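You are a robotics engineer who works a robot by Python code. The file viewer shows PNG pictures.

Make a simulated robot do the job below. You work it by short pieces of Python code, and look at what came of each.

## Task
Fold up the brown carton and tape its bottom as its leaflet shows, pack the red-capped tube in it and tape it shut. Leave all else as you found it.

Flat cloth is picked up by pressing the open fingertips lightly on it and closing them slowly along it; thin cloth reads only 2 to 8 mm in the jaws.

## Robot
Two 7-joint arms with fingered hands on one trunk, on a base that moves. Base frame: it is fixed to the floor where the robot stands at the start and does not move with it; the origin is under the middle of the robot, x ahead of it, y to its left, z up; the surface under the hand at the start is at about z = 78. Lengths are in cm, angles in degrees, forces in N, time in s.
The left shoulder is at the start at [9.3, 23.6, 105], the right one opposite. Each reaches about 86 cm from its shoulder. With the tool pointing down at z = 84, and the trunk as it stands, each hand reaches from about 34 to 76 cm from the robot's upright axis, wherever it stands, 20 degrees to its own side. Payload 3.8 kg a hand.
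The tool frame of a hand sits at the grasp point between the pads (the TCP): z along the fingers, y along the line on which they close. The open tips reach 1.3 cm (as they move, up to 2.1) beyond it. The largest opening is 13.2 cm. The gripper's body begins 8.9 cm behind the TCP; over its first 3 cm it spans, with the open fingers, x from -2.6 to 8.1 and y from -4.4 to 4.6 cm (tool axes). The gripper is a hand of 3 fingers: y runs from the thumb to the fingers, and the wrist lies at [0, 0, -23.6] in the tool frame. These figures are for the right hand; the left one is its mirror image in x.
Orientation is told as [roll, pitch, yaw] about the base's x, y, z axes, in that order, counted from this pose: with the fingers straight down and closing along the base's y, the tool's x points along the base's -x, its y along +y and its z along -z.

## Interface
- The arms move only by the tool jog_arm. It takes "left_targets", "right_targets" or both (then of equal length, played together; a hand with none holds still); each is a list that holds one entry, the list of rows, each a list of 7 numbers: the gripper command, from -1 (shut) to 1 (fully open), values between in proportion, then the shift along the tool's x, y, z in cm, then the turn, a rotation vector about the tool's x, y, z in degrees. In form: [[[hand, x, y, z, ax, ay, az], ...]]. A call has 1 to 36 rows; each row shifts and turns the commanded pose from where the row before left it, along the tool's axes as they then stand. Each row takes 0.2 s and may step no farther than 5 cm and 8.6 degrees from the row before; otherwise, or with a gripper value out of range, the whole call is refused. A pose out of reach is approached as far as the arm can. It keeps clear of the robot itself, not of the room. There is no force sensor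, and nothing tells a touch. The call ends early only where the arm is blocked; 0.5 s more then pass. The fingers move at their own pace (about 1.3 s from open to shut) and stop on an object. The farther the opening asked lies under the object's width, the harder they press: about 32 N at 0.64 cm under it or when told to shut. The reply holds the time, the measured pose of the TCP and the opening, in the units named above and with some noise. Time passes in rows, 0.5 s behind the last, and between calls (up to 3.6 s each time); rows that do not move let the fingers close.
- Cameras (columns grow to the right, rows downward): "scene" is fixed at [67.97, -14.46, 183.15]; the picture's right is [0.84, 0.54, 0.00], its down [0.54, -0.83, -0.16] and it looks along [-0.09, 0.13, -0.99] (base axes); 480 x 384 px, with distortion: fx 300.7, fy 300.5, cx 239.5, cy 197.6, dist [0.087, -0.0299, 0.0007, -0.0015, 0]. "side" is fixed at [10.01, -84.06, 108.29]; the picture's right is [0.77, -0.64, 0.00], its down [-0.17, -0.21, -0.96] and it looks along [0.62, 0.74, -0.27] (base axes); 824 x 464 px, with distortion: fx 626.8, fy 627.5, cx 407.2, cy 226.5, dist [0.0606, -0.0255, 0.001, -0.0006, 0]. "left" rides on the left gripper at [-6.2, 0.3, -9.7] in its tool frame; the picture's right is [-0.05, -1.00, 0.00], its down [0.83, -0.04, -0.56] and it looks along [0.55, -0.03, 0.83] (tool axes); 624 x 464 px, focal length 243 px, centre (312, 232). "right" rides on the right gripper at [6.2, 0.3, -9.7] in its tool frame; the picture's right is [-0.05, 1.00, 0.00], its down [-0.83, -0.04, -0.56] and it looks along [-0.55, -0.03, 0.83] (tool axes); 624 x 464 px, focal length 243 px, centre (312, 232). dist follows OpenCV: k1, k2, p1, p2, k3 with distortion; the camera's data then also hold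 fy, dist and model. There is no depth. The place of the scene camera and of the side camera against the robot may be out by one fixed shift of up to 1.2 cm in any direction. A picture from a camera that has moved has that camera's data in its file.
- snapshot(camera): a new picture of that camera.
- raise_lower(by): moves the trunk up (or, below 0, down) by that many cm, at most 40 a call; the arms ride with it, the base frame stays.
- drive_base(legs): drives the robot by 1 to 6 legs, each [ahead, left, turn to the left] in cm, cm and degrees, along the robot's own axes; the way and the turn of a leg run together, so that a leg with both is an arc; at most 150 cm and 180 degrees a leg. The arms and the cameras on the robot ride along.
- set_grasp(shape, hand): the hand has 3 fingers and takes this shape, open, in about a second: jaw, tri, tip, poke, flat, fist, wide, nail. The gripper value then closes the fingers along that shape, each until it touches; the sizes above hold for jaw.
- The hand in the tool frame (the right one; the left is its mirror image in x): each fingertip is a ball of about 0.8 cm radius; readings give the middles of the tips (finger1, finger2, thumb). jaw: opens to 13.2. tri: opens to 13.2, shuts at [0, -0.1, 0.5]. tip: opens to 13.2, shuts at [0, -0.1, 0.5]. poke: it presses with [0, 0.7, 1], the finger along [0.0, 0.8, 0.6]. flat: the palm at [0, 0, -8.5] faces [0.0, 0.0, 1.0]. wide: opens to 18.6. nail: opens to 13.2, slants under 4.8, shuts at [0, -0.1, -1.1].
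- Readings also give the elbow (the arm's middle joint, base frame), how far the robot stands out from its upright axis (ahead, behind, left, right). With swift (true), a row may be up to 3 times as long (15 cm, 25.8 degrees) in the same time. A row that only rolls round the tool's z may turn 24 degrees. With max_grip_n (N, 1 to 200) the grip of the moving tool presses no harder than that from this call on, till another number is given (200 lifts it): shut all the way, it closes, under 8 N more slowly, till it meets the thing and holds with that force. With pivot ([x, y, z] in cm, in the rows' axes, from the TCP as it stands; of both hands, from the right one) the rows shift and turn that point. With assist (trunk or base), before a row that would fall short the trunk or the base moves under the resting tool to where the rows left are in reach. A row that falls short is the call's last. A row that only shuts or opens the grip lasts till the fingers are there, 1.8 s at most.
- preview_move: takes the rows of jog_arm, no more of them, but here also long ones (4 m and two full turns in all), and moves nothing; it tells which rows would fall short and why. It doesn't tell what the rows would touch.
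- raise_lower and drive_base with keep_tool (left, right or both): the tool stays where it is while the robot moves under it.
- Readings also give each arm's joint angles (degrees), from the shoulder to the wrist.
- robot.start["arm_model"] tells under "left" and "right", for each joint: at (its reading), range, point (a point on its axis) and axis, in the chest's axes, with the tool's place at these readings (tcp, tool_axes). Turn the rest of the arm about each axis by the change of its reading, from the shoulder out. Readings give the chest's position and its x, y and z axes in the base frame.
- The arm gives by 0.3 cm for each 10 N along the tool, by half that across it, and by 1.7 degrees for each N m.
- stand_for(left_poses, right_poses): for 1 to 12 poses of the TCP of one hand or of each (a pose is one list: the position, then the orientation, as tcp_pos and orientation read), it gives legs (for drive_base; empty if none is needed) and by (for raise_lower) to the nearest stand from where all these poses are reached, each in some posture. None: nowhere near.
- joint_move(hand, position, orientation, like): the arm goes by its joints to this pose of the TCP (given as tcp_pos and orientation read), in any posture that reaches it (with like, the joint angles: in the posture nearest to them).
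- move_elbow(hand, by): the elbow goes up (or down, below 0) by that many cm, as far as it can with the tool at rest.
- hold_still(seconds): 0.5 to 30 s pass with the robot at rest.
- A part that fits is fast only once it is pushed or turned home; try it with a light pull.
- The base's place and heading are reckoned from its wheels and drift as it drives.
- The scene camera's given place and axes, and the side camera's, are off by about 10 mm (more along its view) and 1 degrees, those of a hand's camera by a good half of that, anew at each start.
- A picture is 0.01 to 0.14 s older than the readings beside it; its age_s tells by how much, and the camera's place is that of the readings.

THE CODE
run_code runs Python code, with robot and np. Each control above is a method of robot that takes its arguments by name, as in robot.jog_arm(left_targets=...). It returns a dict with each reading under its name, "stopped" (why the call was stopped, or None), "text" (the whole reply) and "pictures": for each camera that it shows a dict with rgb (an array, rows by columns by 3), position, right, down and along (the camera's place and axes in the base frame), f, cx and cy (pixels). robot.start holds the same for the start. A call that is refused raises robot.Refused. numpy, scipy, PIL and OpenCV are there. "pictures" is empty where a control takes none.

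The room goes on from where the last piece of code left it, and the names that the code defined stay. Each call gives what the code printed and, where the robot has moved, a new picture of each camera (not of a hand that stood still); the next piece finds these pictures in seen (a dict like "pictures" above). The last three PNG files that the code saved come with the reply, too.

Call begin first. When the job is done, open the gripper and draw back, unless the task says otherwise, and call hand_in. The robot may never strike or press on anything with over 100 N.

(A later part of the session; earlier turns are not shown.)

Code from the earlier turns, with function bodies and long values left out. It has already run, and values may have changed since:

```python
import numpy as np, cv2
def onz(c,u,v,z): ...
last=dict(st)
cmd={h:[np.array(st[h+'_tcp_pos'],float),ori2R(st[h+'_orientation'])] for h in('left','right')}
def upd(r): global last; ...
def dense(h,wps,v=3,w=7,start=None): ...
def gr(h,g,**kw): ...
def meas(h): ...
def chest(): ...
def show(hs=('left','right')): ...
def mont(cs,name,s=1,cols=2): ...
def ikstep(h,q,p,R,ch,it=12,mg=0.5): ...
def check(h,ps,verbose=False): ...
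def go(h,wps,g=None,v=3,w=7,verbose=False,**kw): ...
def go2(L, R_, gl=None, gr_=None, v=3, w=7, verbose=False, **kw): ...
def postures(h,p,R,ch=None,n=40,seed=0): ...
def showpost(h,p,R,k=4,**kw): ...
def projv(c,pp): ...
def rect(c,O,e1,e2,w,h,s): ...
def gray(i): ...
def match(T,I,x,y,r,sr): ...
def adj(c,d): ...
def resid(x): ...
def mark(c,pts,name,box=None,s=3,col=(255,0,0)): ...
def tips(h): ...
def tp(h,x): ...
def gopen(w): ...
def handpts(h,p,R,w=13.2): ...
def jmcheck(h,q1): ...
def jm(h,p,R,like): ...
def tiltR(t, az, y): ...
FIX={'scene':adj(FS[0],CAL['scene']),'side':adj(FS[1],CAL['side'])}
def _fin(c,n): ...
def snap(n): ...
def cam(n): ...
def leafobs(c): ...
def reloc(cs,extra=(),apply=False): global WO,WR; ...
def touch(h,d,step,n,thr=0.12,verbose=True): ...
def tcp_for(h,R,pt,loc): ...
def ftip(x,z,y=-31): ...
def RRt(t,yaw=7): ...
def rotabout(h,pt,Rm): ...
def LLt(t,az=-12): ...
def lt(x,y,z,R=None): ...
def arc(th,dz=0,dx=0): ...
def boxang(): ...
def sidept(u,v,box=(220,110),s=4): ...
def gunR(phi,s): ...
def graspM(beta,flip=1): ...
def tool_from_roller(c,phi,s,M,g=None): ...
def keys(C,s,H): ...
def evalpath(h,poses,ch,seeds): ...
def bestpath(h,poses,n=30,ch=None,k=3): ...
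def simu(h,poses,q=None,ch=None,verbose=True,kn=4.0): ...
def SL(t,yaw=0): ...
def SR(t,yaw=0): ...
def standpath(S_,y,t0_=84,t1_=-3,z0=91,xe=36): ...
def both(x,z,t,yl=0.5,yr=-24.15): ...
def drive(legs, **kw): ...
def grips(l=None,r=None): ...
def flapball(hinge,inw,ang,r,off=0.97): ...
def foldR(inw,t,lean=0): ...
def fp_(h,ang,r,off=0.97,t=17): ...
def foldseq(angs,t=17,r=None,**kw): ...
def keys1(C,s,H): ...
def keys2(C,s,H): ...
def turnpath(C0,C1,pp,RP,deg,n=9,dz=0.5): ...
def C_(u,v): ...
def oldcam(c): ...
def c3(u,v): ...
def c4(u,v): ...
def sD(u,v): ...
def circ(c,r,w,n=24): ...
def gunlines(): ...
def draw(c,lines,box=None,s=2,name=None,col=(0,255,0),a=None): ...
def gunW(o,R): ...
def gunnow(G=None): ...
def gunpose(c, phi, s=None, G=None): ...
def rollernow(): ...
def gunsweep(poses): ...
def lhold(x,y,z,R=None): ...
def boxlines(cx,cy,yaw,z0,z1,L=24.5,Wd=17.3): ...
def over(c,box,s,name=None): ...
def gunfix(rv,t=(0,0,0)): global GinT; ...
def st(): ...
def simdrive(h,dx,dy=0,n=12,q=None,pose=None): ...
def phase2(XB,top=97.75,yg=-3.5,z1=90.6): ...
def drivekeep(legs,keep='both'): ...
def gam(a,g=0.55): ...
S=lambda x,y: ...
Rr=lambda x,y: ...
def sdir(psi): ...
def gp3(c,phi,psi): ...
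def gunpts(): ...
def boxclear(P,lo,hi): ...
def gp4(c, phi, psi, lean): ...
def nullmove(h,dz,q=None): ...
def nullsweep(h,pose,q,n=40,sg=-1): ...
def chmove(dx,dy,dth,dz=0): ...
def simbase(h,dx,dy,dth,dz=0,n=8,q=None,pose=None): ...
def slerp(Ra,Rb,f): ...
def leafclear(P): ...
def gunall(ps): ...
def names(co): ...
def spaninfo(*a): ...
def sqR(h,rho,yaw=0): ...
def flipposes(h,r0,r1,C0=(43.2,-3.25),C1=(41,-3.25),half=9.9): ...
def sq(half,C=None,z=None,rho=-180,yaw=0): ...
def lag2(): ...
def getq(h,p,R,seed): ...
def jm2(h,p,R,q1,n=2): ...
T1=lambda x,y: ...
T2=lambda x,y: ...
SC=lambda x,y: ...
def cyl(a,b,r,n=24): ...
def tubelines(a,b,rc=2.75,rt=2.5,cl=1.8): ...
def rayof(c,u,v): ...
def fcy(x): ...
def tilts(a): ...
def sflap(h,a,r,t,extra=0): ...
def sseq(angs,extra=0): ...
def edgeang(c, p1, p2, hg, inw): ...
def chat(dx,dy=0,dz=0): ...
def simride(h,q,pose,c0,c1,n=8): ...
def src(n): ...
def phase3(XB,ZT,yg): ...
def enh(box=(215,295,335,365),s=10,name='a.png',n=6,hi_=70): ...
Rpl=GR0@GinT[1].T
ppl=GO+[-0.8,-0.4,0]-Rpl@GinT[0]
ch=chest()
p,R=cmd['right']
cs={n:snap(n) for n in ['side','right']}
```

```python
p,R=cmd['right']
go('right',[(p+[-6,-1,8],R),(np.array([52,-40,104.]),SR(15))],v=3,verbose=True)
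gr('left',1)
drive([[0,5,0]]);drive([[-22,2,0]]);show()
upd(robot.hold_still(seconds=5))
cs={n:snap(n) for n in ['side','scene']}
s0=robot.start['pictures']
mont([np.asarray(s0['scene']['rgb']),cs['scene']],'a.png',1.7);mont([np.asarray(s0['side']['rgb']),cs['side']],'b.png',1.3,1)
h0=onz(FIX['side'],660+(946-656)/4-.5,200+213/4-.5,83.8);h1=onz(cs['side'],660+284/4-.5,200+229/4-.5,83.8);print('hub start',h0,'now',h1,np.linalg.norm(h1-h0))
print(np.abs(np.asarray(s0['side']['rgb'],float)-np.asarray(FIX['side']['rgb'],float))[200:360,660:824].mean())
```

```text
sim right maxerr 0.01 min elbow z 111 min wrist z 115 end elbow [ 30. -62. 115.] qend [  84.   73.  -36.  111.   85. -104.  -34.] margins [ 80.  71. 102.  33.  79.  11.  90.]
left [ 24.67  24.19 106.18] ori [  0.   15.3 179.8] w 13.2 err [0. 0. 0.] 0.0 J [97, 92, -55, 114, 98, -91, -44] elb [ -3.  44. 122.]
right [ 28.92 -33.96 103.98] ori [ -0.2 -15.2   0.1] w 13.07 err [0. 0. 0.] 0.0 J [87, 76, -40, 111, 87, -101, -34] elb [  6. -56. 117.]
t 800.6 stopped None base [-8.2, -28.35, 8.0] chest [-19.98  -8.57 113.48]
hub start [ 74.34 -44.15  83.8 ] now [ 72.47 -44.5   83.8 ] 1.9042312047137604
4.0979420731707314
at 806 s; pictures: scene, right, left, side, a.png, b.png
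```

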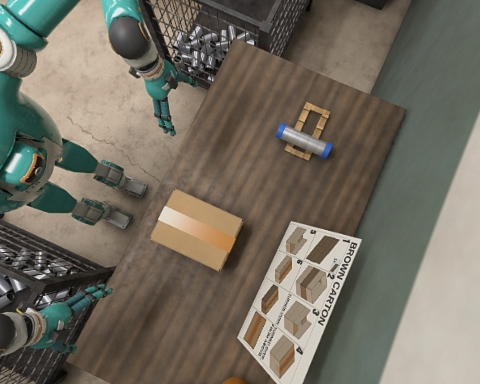

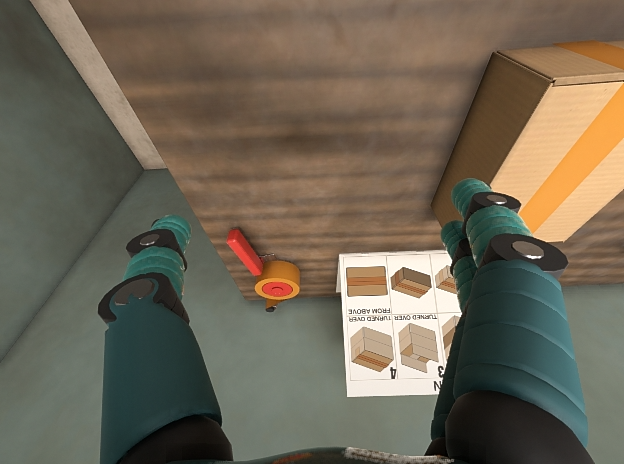

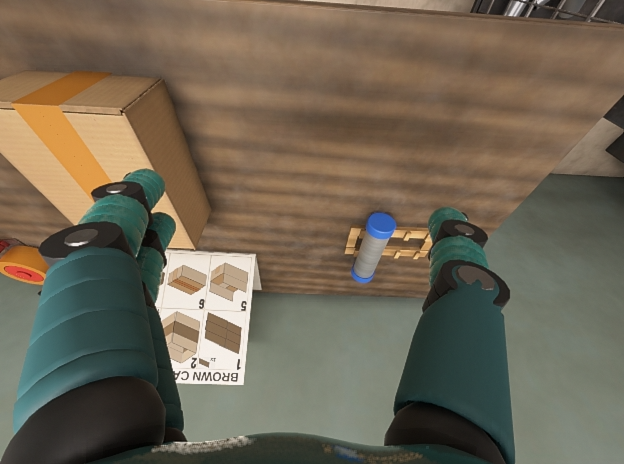

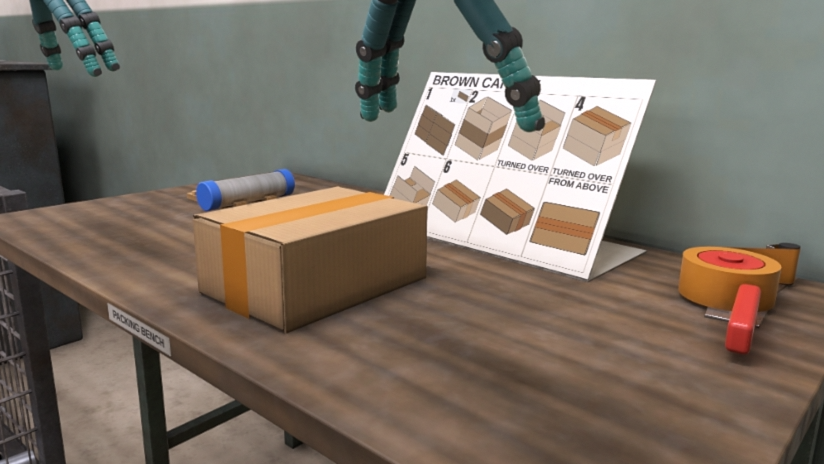

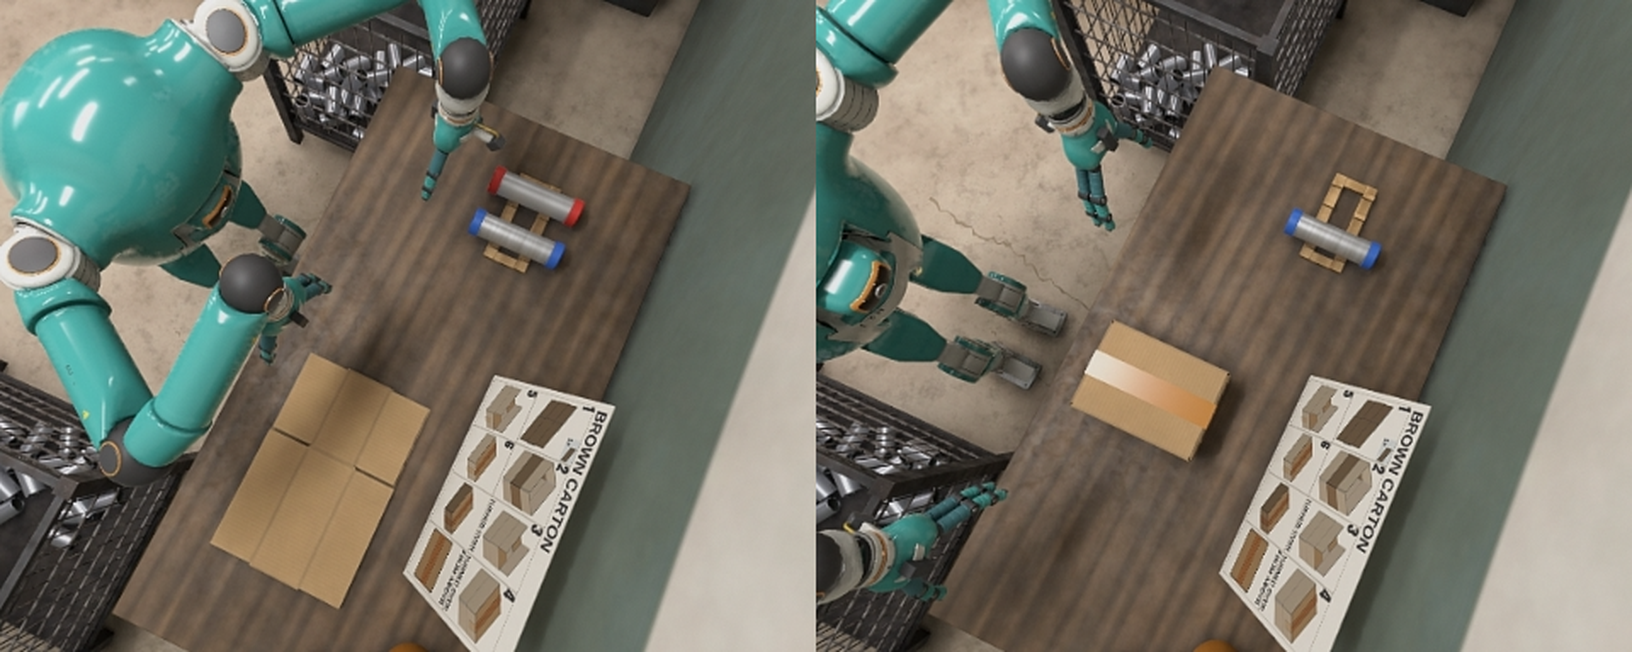

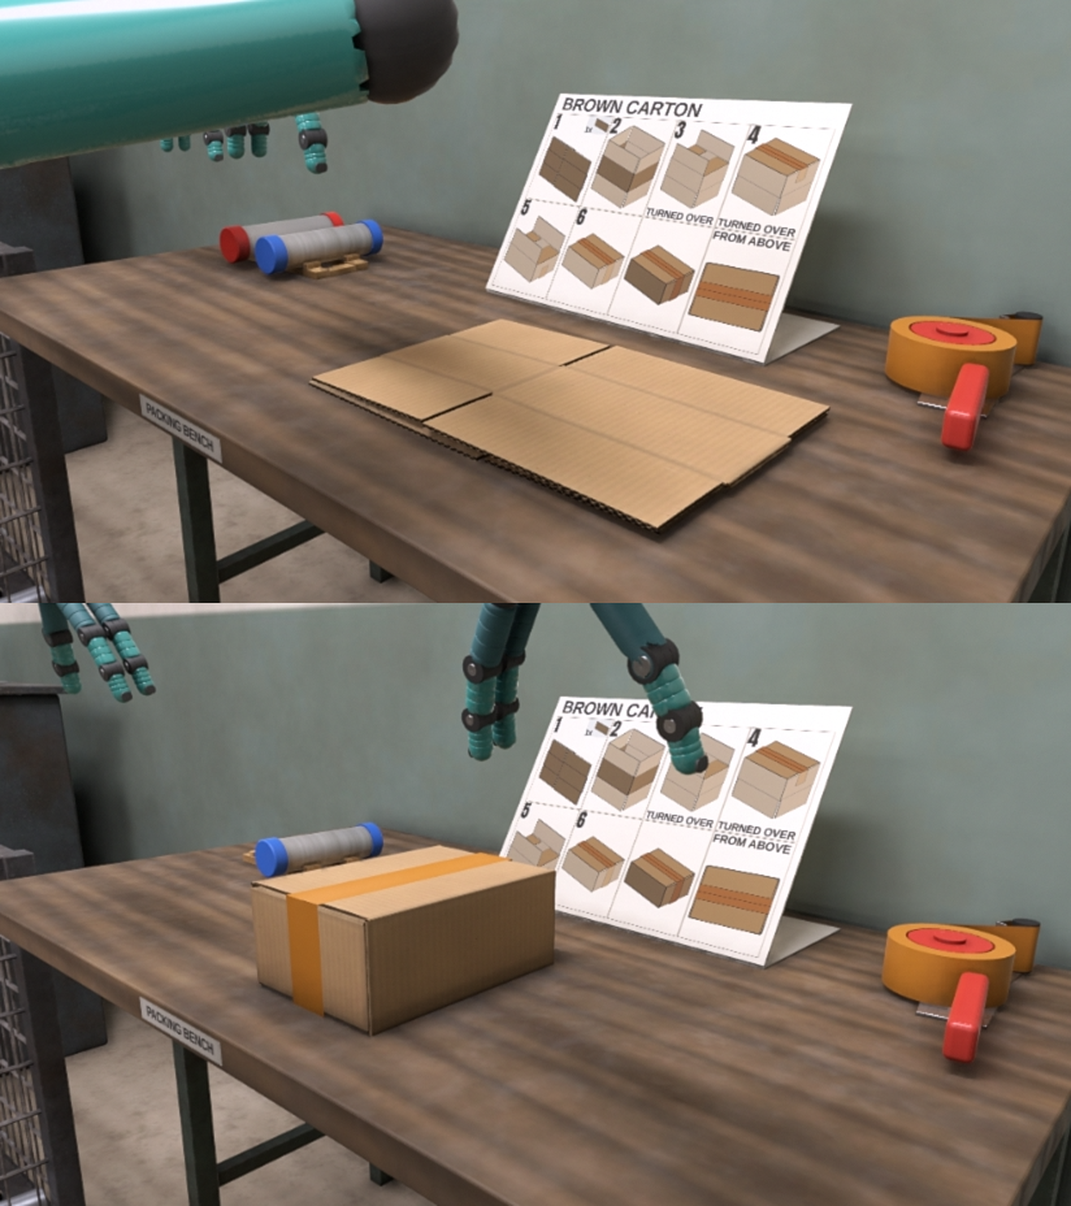

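Request:
hand_in()

```text
Handed in.
```

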